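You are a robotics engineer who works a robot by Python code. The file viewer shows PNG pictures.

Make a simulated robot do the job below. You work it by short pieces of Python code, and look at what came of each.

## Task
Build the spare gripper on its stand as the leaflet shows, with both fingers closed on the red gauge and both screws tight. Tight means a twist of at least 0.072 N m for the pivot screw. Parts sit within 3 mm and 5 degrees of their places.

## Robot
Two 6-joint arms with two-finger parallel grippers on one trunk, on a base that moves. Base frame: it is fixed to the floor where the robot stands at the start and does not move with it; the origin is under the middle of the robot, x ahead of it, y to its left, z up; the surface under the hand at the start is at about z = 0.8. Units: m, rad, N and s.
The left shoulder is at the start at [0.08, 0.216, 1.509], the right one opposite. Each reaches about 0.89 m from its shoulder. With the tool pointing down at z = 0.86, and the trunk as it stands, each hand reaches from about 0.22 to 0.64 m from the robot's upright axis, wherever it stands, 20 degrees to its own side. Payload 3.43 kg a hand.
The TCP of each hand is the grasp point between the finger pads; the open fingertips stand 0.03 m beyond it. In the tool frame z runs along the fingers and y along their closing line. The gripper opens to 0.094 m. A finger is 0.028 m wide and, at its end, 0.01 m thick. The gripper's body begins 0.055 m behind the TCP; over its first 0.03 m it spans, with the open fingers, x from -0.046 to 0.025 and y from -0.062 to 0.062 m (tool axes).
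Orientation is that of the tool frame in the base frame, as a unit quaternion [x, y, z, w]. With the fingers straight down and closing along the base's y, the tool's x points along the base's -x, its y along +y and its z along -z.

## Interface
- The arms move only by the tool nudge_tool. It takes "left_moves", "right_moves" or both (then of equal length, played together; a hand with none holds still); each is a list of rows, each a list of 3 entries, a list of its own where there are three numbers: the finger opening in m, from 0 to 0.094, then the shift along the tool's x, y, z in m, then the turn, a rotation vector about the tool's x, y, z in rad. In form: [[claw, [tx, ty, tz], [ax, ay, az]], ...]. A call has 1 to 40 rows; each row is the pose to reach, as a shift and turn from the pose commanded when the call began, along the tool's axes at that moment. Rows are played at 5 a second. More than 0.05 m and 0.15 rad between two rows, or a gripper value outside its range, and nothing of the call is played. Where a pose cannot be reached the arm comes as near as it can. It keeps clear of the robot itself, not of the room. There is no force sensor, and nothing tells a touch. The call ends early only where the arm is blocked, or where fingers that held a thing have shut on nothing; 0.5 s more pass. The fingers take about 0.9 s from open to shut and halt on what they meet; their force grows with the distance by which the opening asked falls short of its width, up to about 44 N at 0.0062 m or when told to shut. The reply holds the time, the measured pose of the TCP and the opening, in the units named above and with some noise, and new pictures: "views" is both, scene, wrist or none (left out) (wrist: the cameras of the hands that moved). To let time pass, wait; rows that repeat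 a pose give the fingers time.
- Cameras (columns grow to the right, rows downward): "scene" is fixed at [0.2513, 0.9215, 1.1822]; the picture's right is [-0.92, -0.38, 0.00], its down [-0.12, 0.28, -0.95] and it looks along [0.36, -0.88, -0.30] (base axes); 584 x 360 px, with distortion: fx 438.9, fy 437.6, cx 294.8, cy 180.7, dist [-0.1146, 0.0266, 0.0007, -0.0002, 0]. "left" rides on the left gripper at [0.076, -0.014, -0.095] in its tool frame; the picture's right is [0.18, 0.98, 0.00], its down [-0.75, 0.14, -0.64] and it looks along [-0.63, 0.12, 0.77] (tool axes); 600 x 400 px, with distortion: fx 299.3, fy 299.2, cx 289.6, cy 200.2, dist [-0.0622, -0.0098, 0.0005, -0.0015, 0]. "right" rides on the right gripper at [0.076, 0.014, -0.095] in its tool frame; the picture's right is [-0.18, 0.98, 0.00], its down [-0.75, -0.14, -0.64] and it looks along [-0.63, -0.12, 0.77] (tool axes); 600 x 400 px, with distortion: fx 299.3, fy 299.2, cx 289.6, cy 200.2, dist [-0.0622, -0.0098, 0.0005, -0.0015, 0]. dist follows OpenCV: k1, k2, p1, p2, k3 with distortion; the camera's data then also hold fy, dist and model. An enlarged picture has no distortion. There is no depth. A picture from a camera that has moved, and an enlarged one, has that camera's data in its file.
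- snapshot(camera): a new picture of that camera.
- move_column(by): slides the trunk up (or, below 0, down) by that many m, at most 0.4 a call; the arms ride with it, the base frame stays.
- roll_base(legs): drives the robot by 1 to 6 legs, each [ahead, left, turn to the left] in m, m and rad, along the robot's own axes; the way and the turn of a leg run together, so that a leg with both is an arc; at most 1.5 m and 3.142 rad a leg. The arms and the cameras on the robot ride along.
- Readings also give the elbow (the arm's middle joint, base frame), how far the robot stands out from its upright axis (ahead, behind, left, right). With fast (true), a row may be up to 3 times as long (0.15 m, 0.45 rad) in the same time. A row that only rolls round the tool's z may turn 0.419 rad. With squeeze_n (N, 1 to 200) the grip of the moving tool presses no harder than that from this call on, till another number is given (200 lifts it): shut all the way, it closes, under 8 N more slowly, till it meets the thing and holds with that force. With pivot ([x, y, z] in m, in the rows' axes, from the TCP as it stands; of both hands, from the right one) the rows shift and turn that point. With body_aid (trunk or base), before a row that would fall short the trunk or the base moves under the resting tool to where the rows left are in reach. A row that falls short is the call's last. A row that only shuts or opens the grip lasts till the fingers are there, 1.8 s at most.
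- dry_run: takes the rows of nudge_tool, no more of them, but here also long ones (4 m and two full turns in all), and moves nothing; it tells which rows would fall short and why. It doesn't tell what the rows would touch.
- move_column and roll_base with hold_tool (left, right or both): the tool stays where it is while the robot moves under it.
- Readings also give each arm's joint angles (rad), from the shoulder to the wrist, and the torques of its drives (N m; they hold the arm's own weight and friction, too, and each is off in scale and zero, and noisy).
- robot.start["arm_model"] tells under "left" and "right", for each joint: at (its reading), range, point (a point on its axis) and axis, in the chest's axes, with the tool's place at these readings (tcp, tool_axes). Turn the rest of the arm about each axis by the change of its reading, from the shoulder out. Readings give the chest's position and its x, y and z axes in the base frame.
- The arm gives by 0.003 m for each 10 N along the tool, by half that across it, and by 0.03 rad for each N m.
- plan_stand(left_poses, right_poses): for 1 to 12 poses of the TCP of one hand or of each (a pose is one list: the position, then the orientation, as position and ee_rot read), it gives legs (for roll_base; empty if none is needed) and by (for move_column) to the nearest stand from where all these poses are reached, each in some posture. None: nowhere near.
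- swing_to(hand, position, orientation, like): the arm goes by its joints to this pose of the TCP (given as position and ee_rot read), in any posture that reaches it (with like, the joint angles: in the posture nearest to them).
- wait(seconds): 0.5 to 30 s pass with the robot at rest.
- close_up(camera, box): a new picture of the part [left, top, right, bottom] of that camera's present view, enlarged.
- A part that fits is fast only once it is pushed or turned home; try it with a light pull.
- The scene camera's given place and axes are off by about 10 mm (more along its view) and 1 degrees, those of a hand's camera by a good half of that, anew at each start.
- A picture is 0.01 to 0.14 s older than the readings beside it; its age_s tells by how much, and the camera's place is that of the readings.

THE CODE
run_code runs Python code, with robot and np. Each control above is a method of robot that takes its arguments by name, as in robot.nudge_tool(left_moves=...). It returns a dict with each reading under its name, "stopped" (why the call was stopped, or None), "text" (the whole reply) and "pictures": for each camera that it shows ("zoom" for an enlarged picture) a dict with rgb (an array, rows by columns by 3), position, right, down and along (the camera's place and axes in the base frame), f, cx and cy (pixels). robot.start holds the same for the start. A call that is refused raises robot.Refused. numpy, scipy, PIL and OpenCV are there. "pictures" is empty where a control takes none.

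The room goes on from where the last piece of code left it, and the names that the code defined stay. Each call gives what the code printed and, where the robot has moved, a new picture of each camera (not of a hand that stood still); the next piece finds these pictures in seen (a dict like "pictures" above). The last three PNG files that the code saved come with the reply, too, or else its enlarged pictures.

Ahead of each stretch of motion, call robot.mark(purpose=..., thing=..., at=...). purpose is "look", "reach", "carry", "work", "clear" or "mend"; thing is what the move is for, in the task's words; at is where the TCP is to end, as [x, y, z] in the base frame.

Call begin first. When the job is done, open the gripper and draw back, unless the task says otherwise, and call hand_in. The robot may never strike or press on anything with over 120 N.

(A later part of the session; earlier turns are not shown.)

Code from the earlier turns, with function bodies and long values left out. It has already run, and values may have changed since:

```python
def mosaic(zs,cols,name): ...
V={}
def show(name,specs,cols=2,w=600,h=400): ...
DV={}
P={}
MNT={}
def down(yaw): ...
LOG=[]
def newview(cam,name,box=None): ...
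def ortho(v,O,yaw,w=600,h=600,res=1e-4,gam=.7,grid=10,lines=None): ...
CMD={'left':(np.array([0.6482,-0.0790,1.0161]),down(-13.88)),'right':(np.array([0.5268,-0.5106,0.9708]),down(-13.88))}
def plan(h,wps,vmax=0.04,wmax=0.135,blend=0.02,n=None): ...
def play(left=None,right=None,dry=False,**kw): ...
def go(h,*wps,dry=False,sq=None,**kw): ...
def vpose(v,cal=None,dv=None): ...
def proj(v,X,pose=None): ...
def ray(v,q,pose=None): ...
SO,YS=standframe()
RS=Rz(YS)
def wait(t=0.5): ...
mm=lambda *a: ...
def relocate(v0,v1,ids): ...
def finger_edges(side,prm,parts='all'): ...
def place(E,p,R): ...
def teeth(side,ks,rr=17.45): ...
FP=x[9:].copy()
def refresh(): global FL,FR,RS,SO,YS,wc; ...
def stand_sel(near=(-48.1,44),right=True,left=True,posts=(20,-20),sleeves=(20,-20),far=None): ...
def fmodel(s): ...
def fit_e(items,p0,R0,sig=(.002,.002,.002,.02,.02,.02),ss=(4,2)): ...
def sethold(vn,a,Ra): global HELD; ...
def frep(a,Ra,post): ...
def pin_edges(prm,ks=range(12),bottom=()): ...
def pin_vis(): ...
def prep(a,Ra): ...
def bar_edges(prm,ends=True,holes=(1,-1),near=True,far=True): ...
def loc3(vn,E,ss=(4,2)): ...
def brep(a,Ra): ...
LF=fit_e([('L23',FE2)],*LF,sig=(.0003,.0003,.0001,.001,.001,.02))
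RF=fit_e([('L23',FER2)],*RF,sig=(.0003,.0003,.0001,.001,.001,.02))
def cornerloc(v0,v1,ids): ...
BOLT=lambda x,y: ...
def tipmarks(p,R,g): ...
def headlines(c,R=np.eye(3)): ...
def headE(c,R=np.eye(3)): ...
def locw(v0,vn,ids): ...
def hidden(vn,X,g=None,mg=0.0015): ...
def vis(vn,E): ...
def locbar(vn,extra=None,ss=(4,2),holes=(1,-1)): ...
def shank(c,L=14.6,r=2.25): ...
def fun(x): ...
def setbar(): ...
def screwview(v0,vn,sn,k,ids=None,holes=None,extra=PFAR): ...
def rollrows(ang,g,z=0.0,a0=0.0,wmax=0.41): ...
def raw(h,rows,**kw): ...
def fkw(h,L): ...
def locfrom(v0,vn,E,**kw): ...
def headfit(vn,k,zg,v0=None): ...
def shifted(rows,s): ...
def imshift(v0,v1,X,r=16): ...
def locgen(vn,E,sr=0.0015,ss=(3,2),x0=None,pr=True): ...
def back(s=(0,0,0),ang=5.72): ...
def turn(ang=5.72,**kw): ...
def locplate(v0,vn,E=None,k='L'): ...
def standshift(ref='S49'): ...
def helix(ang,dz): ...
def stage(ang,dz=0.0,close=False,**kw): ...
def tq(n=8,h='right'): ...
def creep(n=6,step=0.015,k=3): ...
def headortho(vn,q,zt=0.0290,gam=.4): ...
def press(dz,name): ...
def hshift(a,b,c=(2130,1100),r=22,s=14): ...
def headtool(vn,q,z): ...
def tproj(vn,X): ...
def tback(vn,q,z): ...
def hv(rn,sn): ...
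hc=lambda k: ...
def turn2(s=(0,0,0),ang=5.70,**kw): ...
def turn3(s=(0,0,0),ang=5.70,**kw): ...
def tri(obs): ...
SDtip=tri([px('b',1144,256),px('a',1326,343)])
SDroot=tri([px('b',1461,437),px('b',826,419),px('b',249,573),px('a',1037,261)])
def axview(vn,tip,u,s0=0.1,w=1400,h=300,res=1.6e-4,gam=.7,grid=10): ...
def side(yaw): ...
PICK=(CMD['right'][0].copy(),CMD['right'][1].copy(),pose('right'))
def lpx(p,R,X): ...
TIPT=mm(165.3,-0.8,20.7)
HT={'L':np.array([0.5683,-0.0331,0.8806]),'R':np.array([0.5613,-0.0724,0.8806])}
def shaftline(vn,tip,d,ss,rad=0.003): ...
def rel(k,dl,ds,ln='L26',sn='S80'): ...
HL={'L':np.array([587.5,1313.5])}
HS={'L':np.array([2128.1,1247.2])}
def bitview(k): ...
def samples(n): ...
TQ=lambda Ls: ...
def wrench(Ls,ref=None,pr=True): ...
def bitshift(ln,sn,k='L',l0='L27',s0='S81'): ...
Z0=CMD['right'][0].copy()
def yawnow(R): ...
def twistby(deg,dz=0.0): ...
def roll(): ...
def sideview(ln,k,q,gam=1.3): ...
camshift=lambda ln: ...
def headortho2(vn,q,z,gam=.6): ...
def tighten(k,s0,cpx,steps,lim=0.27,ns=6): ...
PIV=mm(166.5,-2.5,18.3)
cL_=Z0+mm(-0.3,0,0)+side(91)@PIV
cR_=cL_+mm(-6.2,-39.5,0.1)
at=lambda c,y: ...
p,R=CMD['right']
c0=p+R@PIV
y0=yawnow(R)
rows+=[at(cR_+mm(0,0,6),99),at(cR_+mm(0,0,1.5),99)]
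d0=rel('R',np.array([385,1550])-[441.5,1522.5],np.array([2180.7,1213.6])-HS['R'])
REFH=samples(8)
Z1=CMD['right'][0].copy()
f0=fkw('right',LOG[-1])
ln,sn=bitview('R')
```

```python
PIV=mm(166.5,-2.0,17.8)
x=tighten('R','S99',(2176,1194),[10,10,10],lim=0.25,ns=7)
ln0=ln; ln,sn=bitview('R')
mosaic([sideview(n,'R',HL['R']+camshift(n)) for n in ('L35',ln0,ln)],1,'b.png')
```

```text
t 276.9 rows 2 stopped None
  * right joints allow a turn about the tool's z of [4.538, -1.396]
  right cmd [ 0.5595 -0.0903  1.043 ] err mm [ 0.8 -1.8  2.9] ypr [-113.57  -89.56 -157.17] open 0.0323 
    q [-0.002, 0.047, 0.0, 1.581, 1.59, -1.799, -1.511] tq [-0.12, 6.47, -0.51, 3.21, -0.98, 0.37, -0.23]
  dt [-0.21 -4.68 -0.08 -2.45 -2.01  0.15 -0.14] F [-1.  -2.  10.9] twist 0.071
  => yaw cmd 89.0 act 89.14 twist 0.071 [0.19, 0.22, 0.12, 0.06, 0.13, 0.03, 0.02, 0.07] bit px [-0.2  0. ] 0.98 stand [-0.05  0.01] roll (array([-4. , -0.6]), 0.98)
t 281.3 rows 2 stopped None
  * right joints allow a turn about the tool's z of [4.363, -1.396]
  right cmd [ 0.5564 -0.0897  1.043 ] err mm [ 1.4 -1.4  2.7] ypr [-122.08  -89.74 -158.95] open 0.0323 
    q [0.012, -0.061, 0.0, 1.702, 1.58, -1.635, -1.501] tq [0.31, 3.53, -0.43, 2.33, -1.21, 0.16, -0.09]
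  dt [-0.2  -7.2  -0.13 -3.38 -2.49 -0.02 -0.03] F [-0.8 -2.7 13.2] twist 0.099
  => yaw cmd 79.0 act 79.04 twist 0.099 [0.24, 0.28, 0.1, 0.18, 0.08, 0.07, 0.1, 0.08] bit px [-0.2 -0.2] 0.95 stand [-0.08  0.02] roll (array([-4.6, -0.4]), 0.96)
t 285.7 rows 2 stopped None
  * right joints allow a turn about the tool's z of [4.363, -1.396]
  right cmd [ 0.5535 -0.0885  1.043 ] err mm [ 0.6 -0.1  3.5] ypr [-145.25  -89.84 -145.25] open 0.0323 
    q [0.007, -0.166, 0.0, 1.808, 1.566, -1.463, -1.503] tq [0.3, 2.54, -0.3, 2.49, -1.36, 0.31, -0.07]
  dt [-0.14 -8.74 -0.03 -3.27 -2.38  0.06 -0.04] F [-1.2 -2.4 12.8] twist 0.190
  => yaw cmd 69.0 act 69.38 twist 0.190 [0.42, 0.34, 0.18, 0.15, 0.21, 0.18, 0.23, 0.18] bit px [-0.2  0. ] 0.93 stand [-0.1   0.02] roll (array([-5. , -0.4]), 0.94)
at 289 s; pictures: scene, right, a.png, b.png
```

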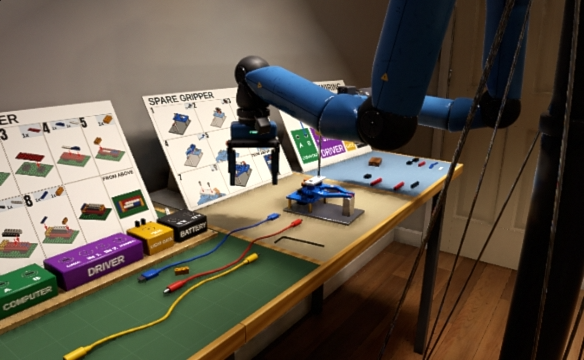

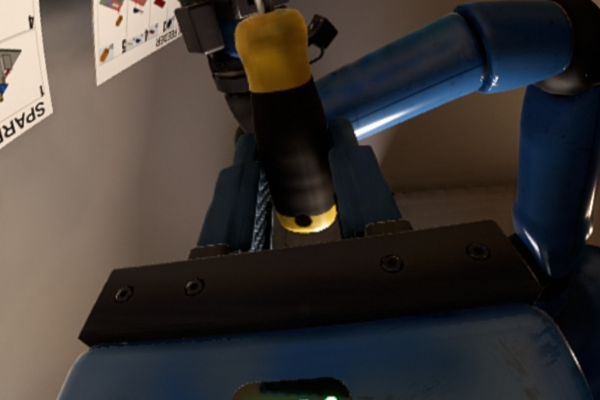

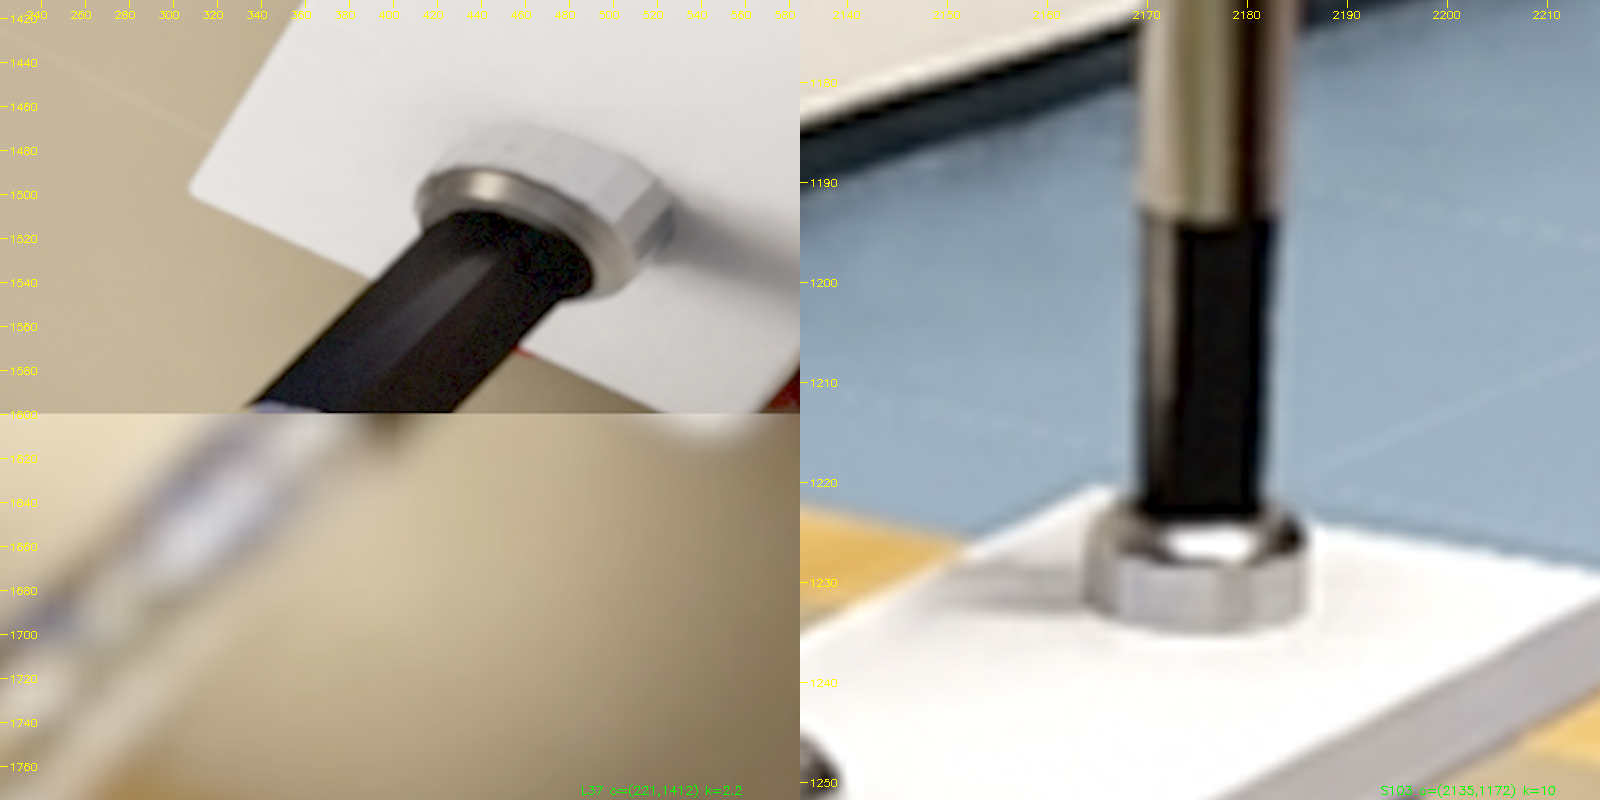

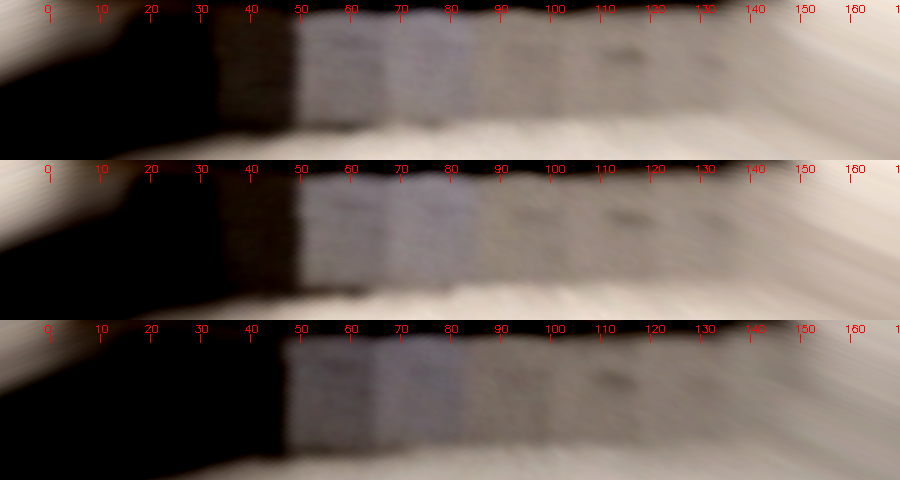

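```python
x=tighten('R','S103',(2176,1194),[8],lim=0.25,ns=9); LD=LOG[-6:]
ln0=ln; ln,sn=bitview('R')
mosaic([sideview(n,'R',HL['R']+camshift(n)) for n in ('L35',ln0,ln)],1,'b.png')
```

```text
t 290.1 rows 2 stopped None
  * right joints allow a turn about the tool's z of [4.538, -1.396]
  right cmd [ 0.5514 -0.0872  1.043 ] err mm [ 0.3 -1.5  3.8] ypr [-158.62  -89.51 -139.69] open 0.0323 
    q [-0.014, -0.248, 0.0, 1.878, 1.559, -1.304, -1.515] tq [-0.75, 1.31, -0.2, 2.32, -0.98, 0.25, -0.02]
  dt [ -0.35 -10.11  -0.05  -3.51  -2.08  -0.     0.05] F [-0.7 -2.2 11.7] twist 0.235
  => yaw cmd 61.0 act 61.40 twist 0.235 [0.39, 0.34, 0.35, 0.28, 0.24, 0.21, 0.27, 0.18, 0.13, 0.24] bit px [-0.4  0. ] 0.95 stand [-0.13  0.04] roll (array([-4.8, -0.6]), 0.93)
at 295 s; pictures: scene, right, a.png, b.png
```

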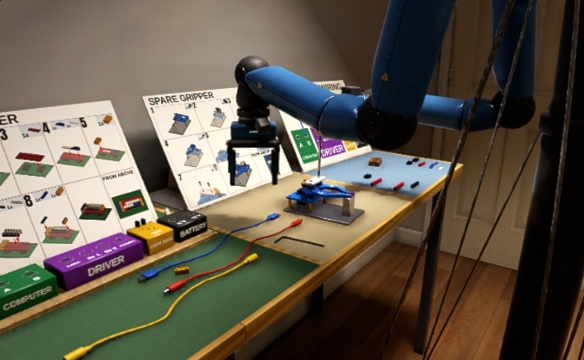

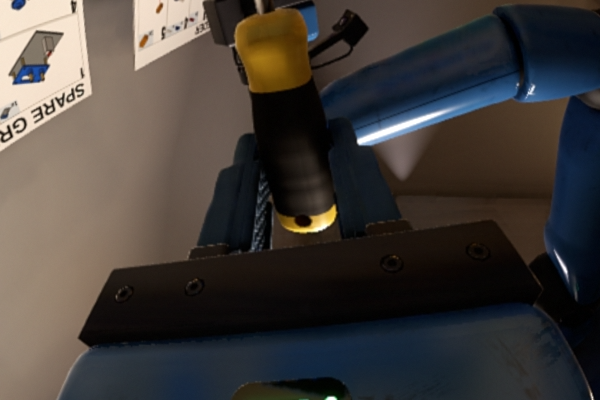

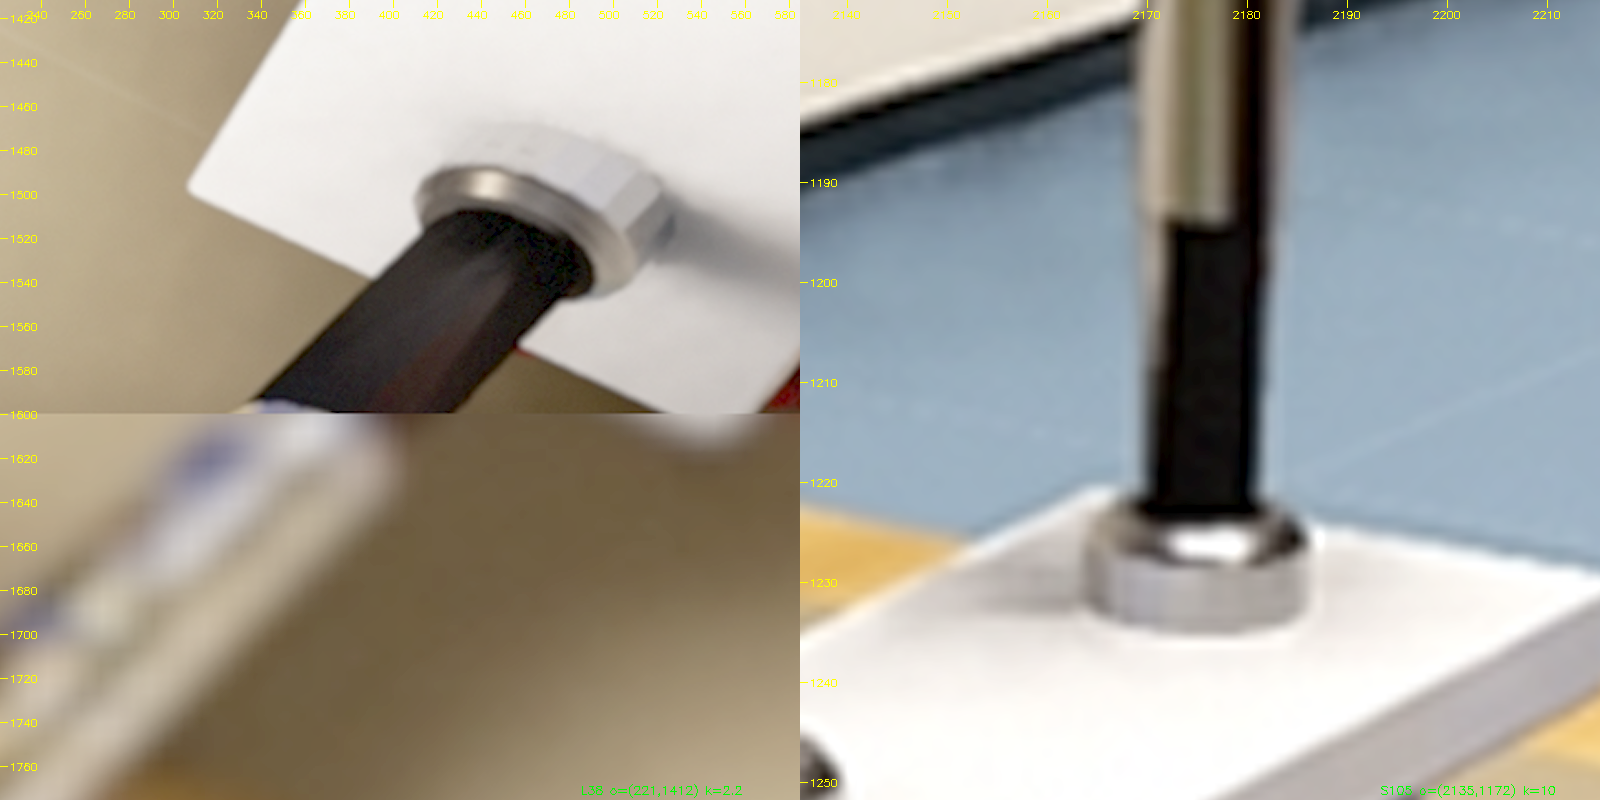

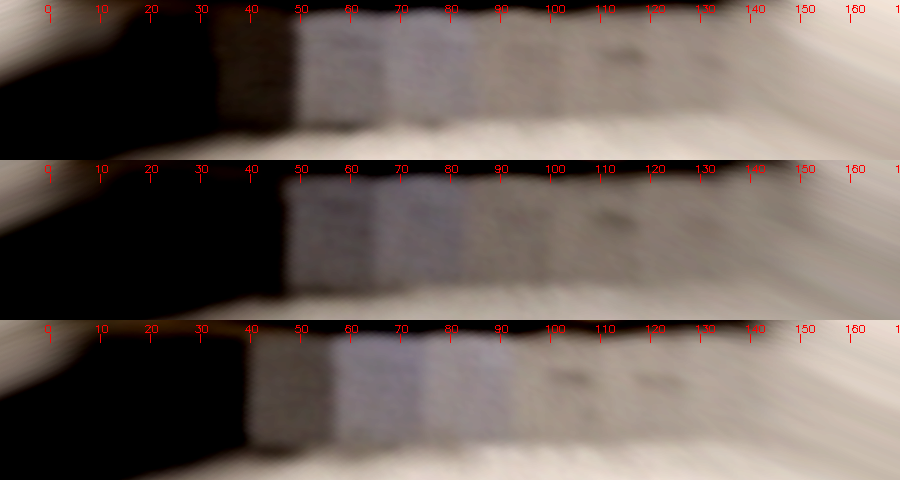

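```python
r=twistby(-3); U=[LOG[-1]]+samples(9)
print([round(float(wrench([l],pr=False)[3]),2) for l in U])
print('loaded minus unloaded'); wrench(LD,U[4:])
p,R=CMD['right']; c0=p+R@PIV; y0=yawnow(R)
pk,Rk,_=PICK
W1=at(c0+mm(0,0,30),y0)
PR=plan('right',[W1,([0.556,-0.16,1.075],side(y0),0.0),(pk+[0,0,0.055],Rk,0.0),(pk+[0,0,0.004],Rk,0.0)],n=25)
for p,R,g in PR: print((p+R@TIPT).round(4),p.round(3))
play(right=PR,dry=True)
```

```text
t 295.2 rows 1 stopped None
  * right joints allow a turn about the tool's z of [4.538, -1.396]
  right cmd [ 0.5522 -0.0877  1.043 ] err mm [-0.2  0.6  2.5] ypr [-133.99  -89.67 -162.07] open 0.0323 
    q [-0.005, -0.222, 0.0, 1.857, 1.56, -1.354, -1.508] tq [0.41, 2.08, -0.25, 1.68, -1.0, -0.05, -0.16]
[-0.06, 0.05, 0.04, 0.09, 0.06, 0.1, 0.08, -0.02, 0.04, 0.08]
loaded minus unloaded
  dt [-0.37 -0.86  0.12 -0.4   0.3   0.07  0.07] F [-0.9 -2.5  0.7] twist 0.168
[ 0.562  -0.0694  0.8884] [ 0.552 -0.088  1.054]
[ 0.5623 -0.0753  0.904 ] [ 0.552 -0.094  1.069]
[ 0.5638 -0.1034  0.9086] [ 0.554 -0.122  1.074]
[ 0.5653 -0.1335  0.9088] [ 0.556 -0.152  1.074]
[ 0.5552 -0.1513  0.9008] [ 0.555 -0.165  1.067]
[ 0.5417 -0.1625  0.8908] [ 0.555 -0.17   1.057]
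[ 0.5278 -0.173   0.882 ] [ 0.554 -0.176  1.046]
[ 0.5139 -0.1825  0.8744] [ 0.553 -0.182  1.036]
[ 0.5001 -0.1912  0.8681] [ 0.553 -0.187  1.026]
[ 0.4864 -0.1988  0.8629] [ 0.552 -0.193  1.016]
[ 0.4731 -0.2055  0.8588] [ 0.551 -0.199  1.006]
[ 0.4604 -0.2112  0.8557] [ 0.551 -0.205  0.995]
[ 0.4483 -0.2159  0.8536] [ 0.55  -0.21   0.985]
[ 0.4369 -0.2197  0.8523] [ 0.55  -0.216  0.975]
[ 0.4265 -0.2224  0.8518] [ 0.549 -0.222  0.965]
[ 0.4171 -0.2243  0.8519] [ 0.548 -0.227  0.955]
[ 0.4088 -0.2252  0.8525] [ 0.548 -0.233  0.944]
[ 0.4018 -0.2254  0.8535] [ 0.547 -0.239  0.934]
[ 0.396  -0.2248  0.8548] [ 0.546 -0.245  0.924]
[ 0.3916 -0.2235  0.8561] [ 0.546 -0.25   0.914]
[ 0.3886 -0.2216  0.8575] [ 0.545 -0.256  0.904]
[ 0.387  -0.2191  0.8584] [ 0.544 -0.262  0.893]
[ 0.3867 -0.2181  0.8402] [ 0.544 -0.264  0.87 ]
[ 0.3867 -0.2181  0.8188] [ 0.544 -0.264  0.849]
[ 0.3867 -0.2181  0.8082] [ 0.544 -0.264  0.838]
DRY 25 every row is in reach
at 300 s; pictures: scene, right
```

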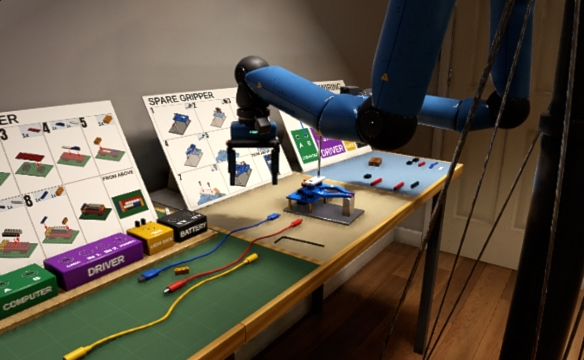

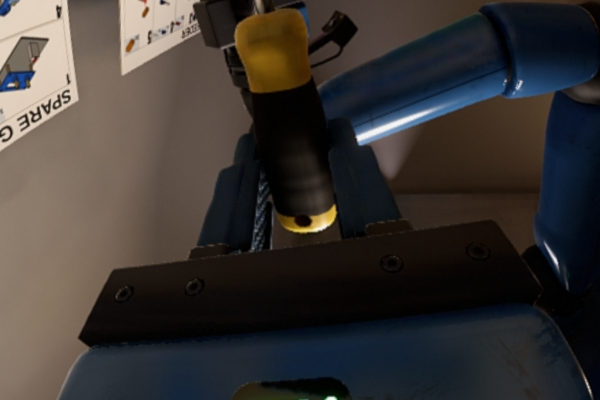

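```python
robot.mark(purpose='carry',thing='screwdriver',at=[float(x) for x in pk])
PR=[at(c0+mm(0,0,6),y0),at(c0+mm(0,0,16),y0)]+PR[1:]
r=play(right=PR)
print(fkw('right',LOG[-1]),PICK[2][0])
newview('right','R80',(200,0,400,230)); newview('scene','S110',(280,160,410,230))
show('a',[('S79',2480,1310,2.2,dict(gam=.6)),('S110',2480,1310,2.2,dict(gam=.6))],1,1100,380)
```

```text
t 305.3 rows 26 stopped None
  * right joints allow a turn about the tool's z of [2.793, -3.142]
  right cmd [ 0.5439 -0.2641  0.8383] err mm [ 0.3  1.7 -2.1] ypr [-16.69  -3.31   0.37] open 0.0323 
    q [-0.087, -0.044, 0.0, 1.67, -0.003, -1.569, 0.136] tq [0.36, 8.65, -0.19, 6.62, 0.03, -0.08, -0.12]
[ 0.5422 -0.2636  0.8351] [ 0.5444 -0.2639  0.8328]
at 305 s; pictures: scene, right, a.png
```

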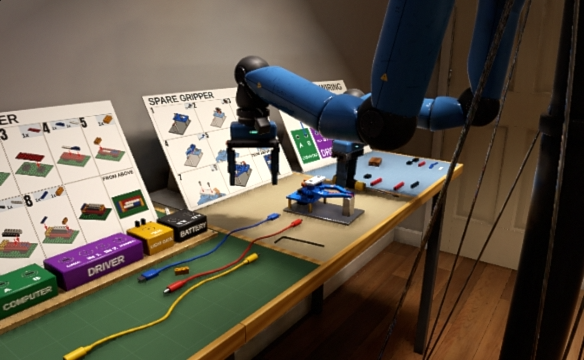

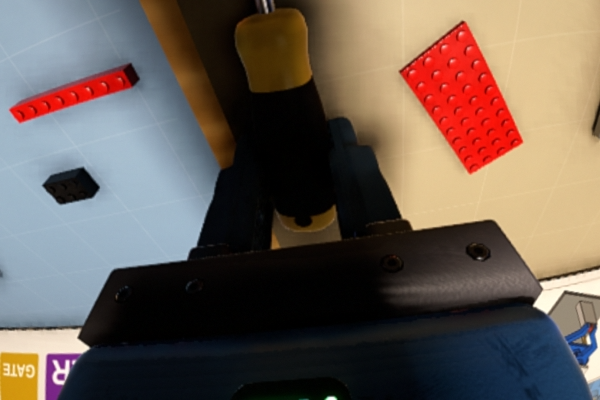

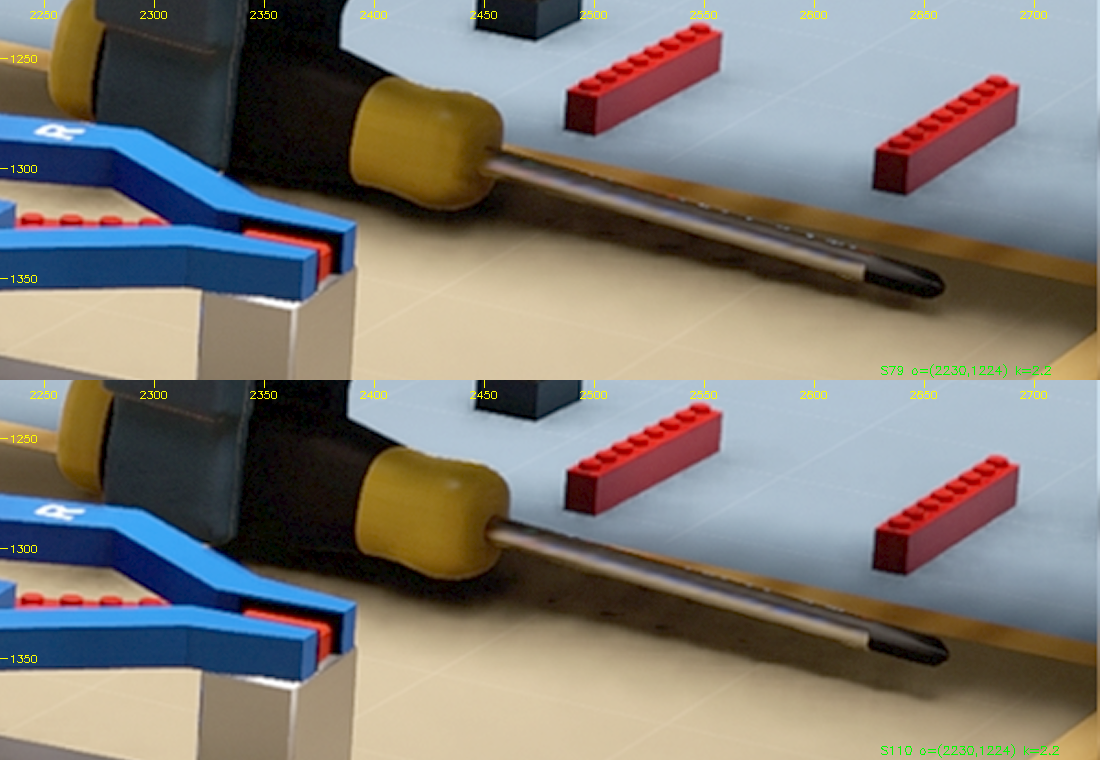

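```python
GA=SO+RS@mm(-89,0,21)+mm(-1,0,0)
cRr,RmR=MNT['right']
def rpx(p,R,X):
    q=RmR.T@(R.T@(X-p)-cRr); n=q[:2]/q[2]; r2=n@n; n=n*(1-.0622*r2-.0098*r2*r2); return np.array([289.6,200.2])+299.3*n
pe=np.array([0.50,-0.19,0.935]); Re=down(15); print(GA,rpx(pe,Re,GA),rpx(pe,Re,HT['L']),rpx(pe,Re,HT['R']))
r=go('right',(pk+mm(0.5,-0.3,0.2),Rk,0.0),n=1)
robot.mark(purpose='clear',thing='screwdriver',at=[float(x) for x in pe])
r=raw('right',[[0.055,[0,0,0],[0,0,0]]])
p0,R0=CMD['right']
r=go('right',(p0+[0,0,0.06],R0,0.055),(pe,Re,0.055),n=9)
newview('right','R81',(420,0,600,230)); newview('scene','S111',(275,160,410,235))
print([imshift('S77','S111',X) for X in (SDtip,SDroot,GA,P['base_nl'])])
q=proj('R81',GA); qs=proj('S111',GA)
show('a',[('R81',q[0],q[1],1.5,dict(gam=.7)),('S111',qs[0],qs[1],6,dict(gam=.7))],2,700,600)
show('b',[('S111',2330,1360,1.8,dict(gam=.7))],1,1400,700)
for n in V:
    v=V[n]
    if v.cam!='scene' and hasattr(v,'st') and v.st['time']>50:
        q=proj(n,GA)
        if any(a+40<q[0]<c-40 and b+40<q[1]<d_-40 for a,b,c,d_ in v.tiles): print(n,v.st['time'],(v.C-GA).round(3))
```

```text
[ 0.4773 -0.0389  0.8577] [534.4807 104.1485] [492.3926 233.4994] [447.5432 224.2808]
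t 305.9 rows 1 stopped None
  * right joints allow a turn about the tool's z of [2.793, -3.142]
  right cmd [ 0.5444 -0.2644  0.8345] err mm [-0.   1.5 -1.2] ypr [-16.69  -3.31   0.37] open 0.0323 
    q [-0.087, -0.042, 0.0, 1.66, -0.002, -1.56, 0.136] tq [0.34, 7.81, -0.34, 5.78, -0.08, 0.11, -0.08]
t 306.9 stopped None err [-0.6  0.3 -1.4] ypr [-16.69  -3.31   0.37] cmd yaw -16.60 open 0.0553 
    q [-0.086, -0.044, 0.0, 1.658, -0.002, -1.557, 0.134] tq [0.36, 8.54, -0.24, 5.71, -0.06, 0.05, -0.07]
t 309.0 rows 9 stopped None
  * right joints allow a turn about the tool's z of [3.142, -2.793]
  right cmd [ 0.5   -0.19   0.935] err mm [ 0.5 -0.5  0.4] ypr [14.95 -0.11 -0.01] open 0.0553 
    q [-0.304, -0.115, 0.0, 2.058, 0.0, -1.939, -0.197] tq [0.8, 6.96, -0.39, 5.36, -0.02, -0.05, -0.09]
[(array([2.48, 1.69]), 0.84), (array([0.29, 0.65]), 0.83), (array([-1.  ,  0.63]), 0.92), (array([-0.1,  0.5]), 0.98)]
R29 111.5 [0.081 0.083 0.147]
R81 309.0 [-0.054 -0.157  0.171]
at 309 s; pictures: scene, right, a.png, b.png
```

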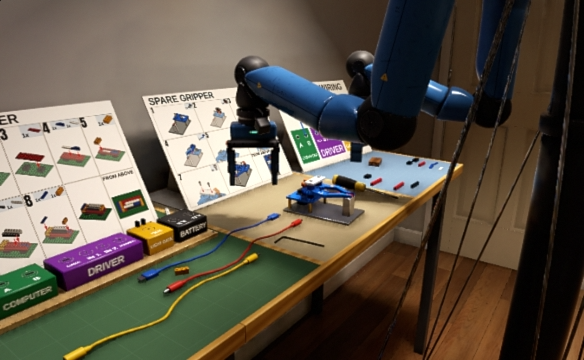

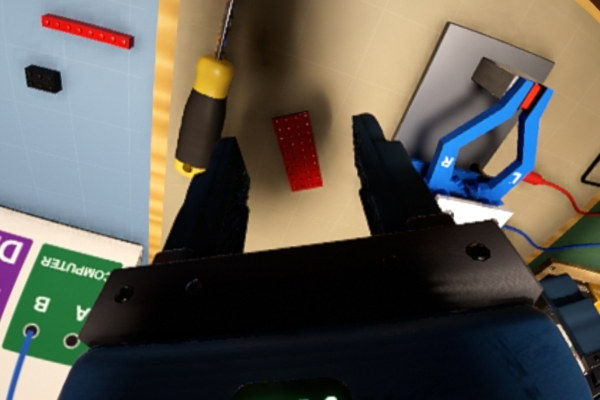

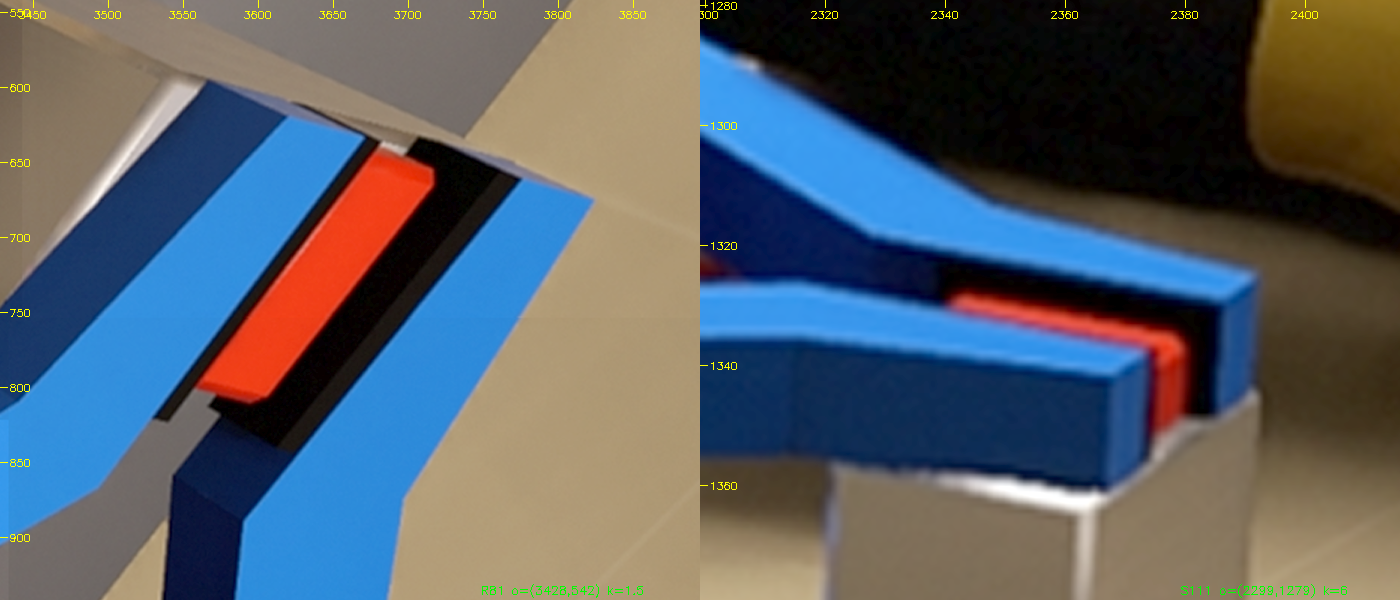

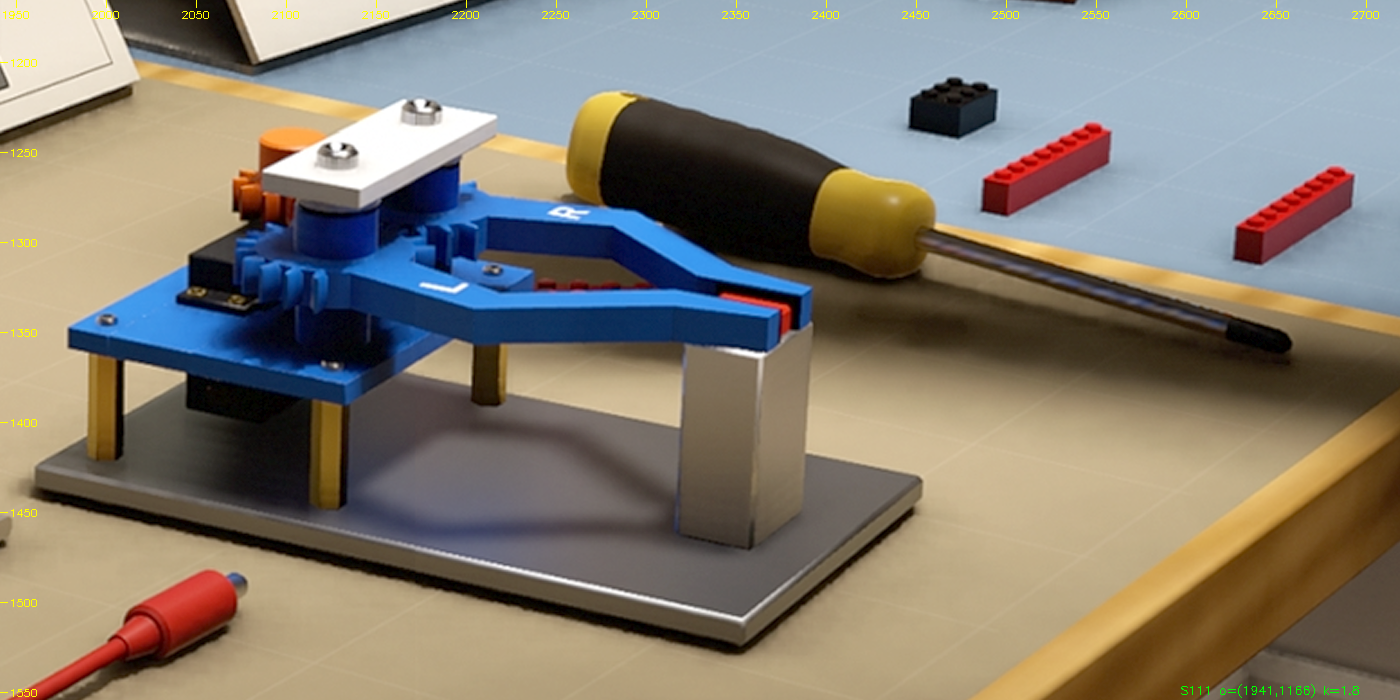

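```python
DV['R81']=np.zeros(6); print(DV.get('R29'))
show('a',[('R81',3660,730,2.6,dict(gam=.55,step=20)),('R29',*proj('R29',GA),2.6,dict(gam=.55,step=20))],2,800,800)
mosaic([ortho(n,np.r_[GA[:2],0.8588],YS,700,700,5e-5,.55,2) for n in ('R81','R29')],2,'b.png')
print(LF,RF)
```

```text
[ 0.0013  0.     -0.0016 -0.     -0.     -0.0001]
(array([ 0.5696, -0.0326,  0.8579]), array([[ 0.9871,  0.1604,  0.0007],
       [-0.1604,  0.987 ,  0.0039],
       [-0.    , -0.004 ,  1.    ]])) (array([ 0.563 , -0.0726,  0.8579]), array([[ 0.9876,  0.1568, -0.0002],
       [-0.1568,  0.9876, -0.0002],
       [ 0.0002,  0.0002,  1.    ]]))
at 309 s; pictures: a.png, b.png
```

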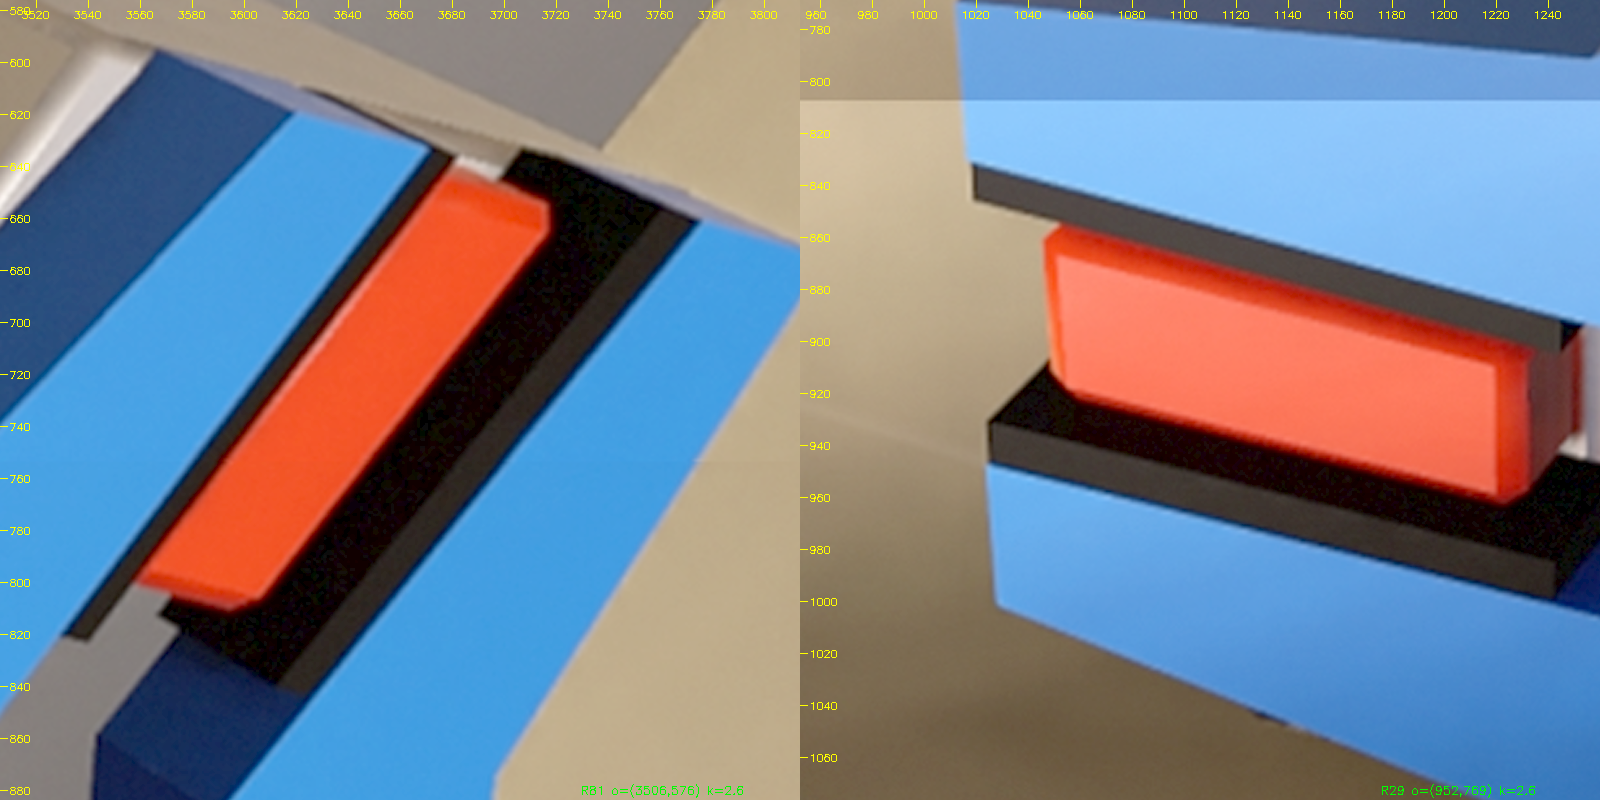

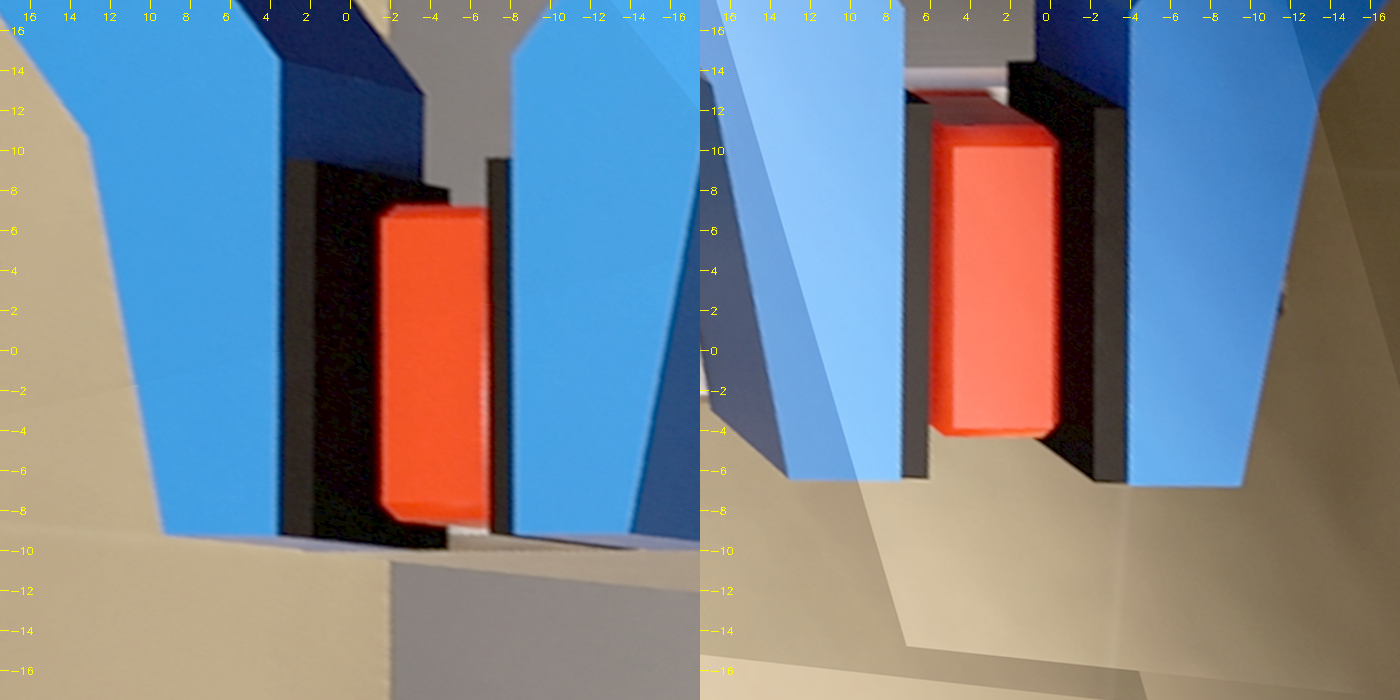

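```python
v=newview('scene','S112'); v.tile(255,165,70)
C_,d=ray('S112',np.array([v.cx+(273-294.8)*6,v.cy+(165-180.7)*6])); Xl=C_+d*(0.755-C_[0])/d[0]; print(Xl)
cand=[]
for n in V:
    w=V[n]; Cc,Rc,_=vpose(n)
    if ((Xl-Cc)@Rc)[2]<=0: continue
    q=proj(n,Xl)
    if any(a<q[0]<c and b<q[1]<d_ for a,b,c,d_ in w.tiles): cand.append((np.linalg.norm(Cc-Xl)/w.f,n,q))
cand.sort(key=lambda x:x[0]); print([(round(a*1e3,3),n) for a,n,q in cand[:8]])
show('a',[(n,q[0],q[1],a*1e3*4,dict(gam=.9)) for a,n,q in cand[:2]],2,700,700)
import glob; print(sorted(f for f in glob.glob('*.png') if 'zoom' not in f)[:60])
```

```text
[ 0.755  -0.2372  0.8469]
[(np.float64(0.2), 'L1'), (np.float64(0.292), 'L0'), (np.float64(0.486), 'S6'), (np.float64(0.486), 'S7'), (np.float64(0.486), 'S8'), (np.float64(0.486), 'S9'), (np.float64(0.486), 'S10'), (np.float64(0.486), 'S11')]
['a.png', 'b.png', 'c.png', 'now_left.png', 'now_right.png', 'now_scene.png']
at 309 s; pictures: a.png
```

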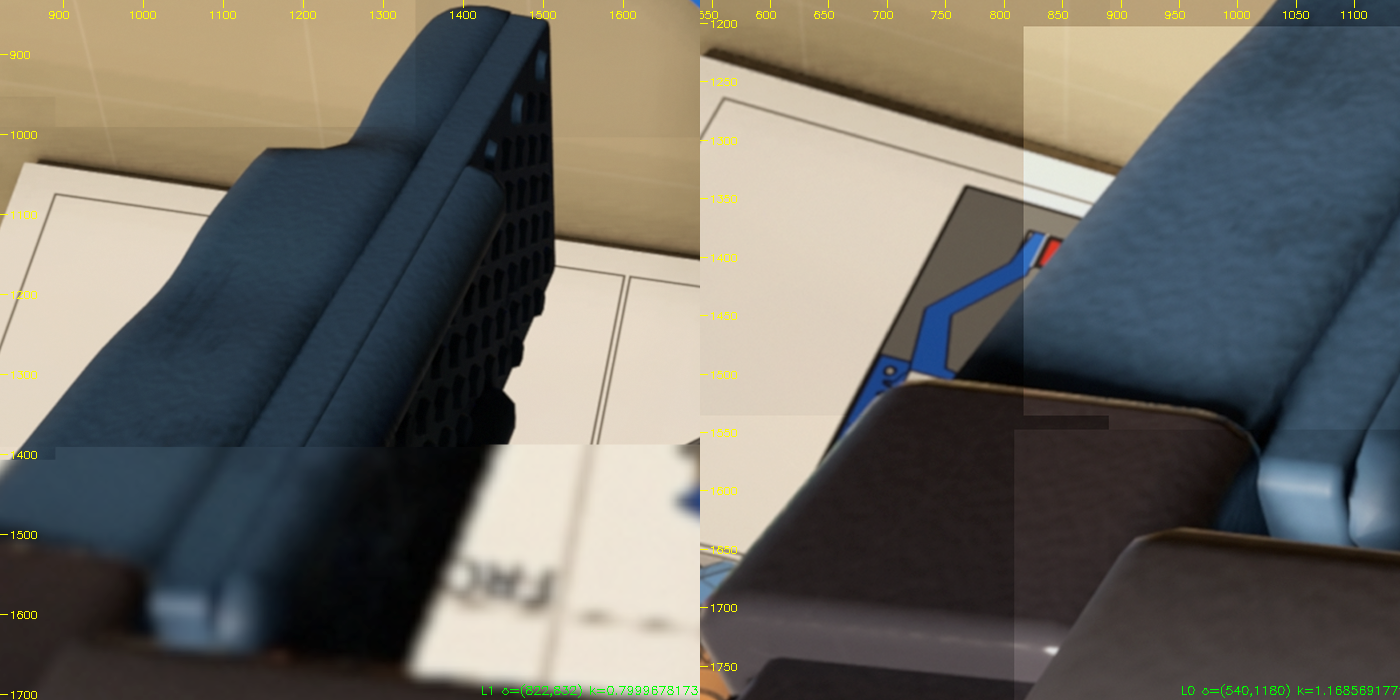

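```python
qs=proj('S6',Xl)
show('a',[('L0',835,1395,10,dict(gam=.8,step=10)),('S6',qs[0],qs[1],4,dict(gam=.9))],2,700,700)
print([ (k,np.shape(globals()[k][0])) for k in ('FE','FE2','FER','FEL','FER2')])
print({k:(np.array(v)*1e3).round(2) for k,v in FP.items()} if isinstance(FP,dict) else (np.array(FP)*1e3).round(2))
```

```text
[('FE', (74, 3)), ('FE2', (54, 3)), ('FER', (78, 3)), ('FEL', (76, 3)), ('FER2', (54, 3))]
[-11.08  13.39 -43.96  19.98 -78.07  -5.08 -98.12  -9.16 -98.13 -14.91 -74.03 -14.8  -44.     7.87 -17.43  -0.97]
at 309 s; pictures: a.png
```

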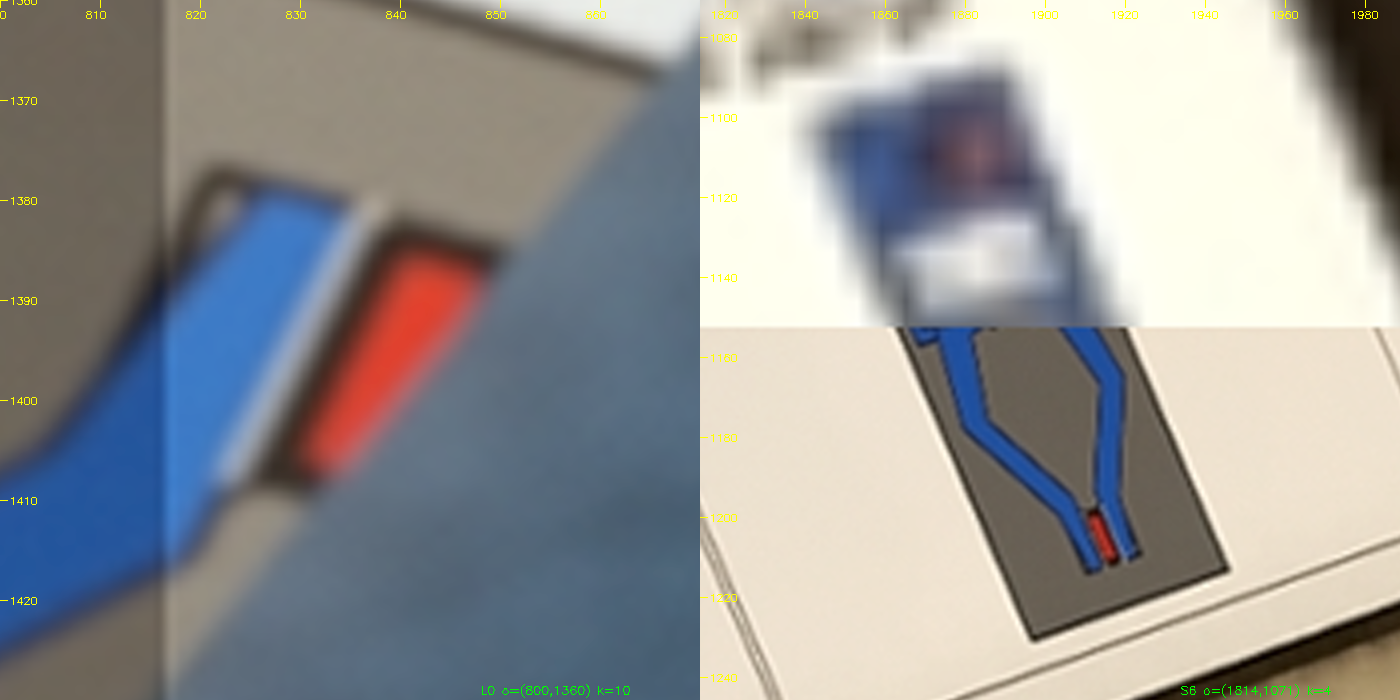

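```python
newview('left','L40',(0,80,170,260)); newview('scene','S113',(275,160,370,230))
show('a',[('L40',620,1380,0.95,dict(gam=.7)),('S113',2130,1310,3,dict(gam=.7))],2,750,700)
print([hshift('S63','S113',c,8,5) for c in ((2095,1243),(2078,1270),(2055,1325),(2128,1256),(2140,1278))])
print(LOG[-1]['left_opening'],LOG[-1]['right_opening'])
```

```text
[(array([ 1.2, -0.4]), 1.0), (array([ 1.2, -0.4]), 0.97), (array([ 1.4, -0.4]), 0.96), (array([0.4, 0. ]), 0.96), (array([ 0.6, -0.4]), 0.99)]
0.0801 0.0553
at 309 s; pictures: a.png
```

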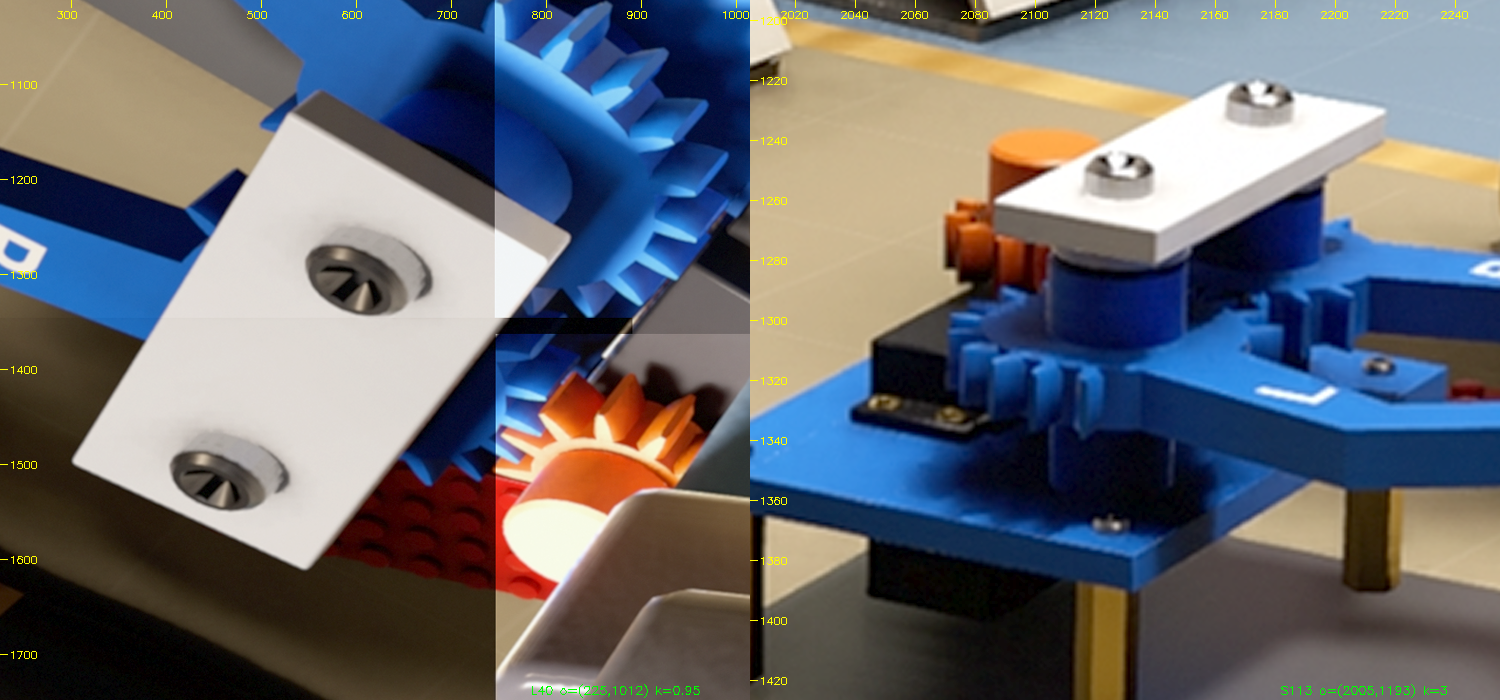

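Request:
hand_in()

```text
Handed in.
```

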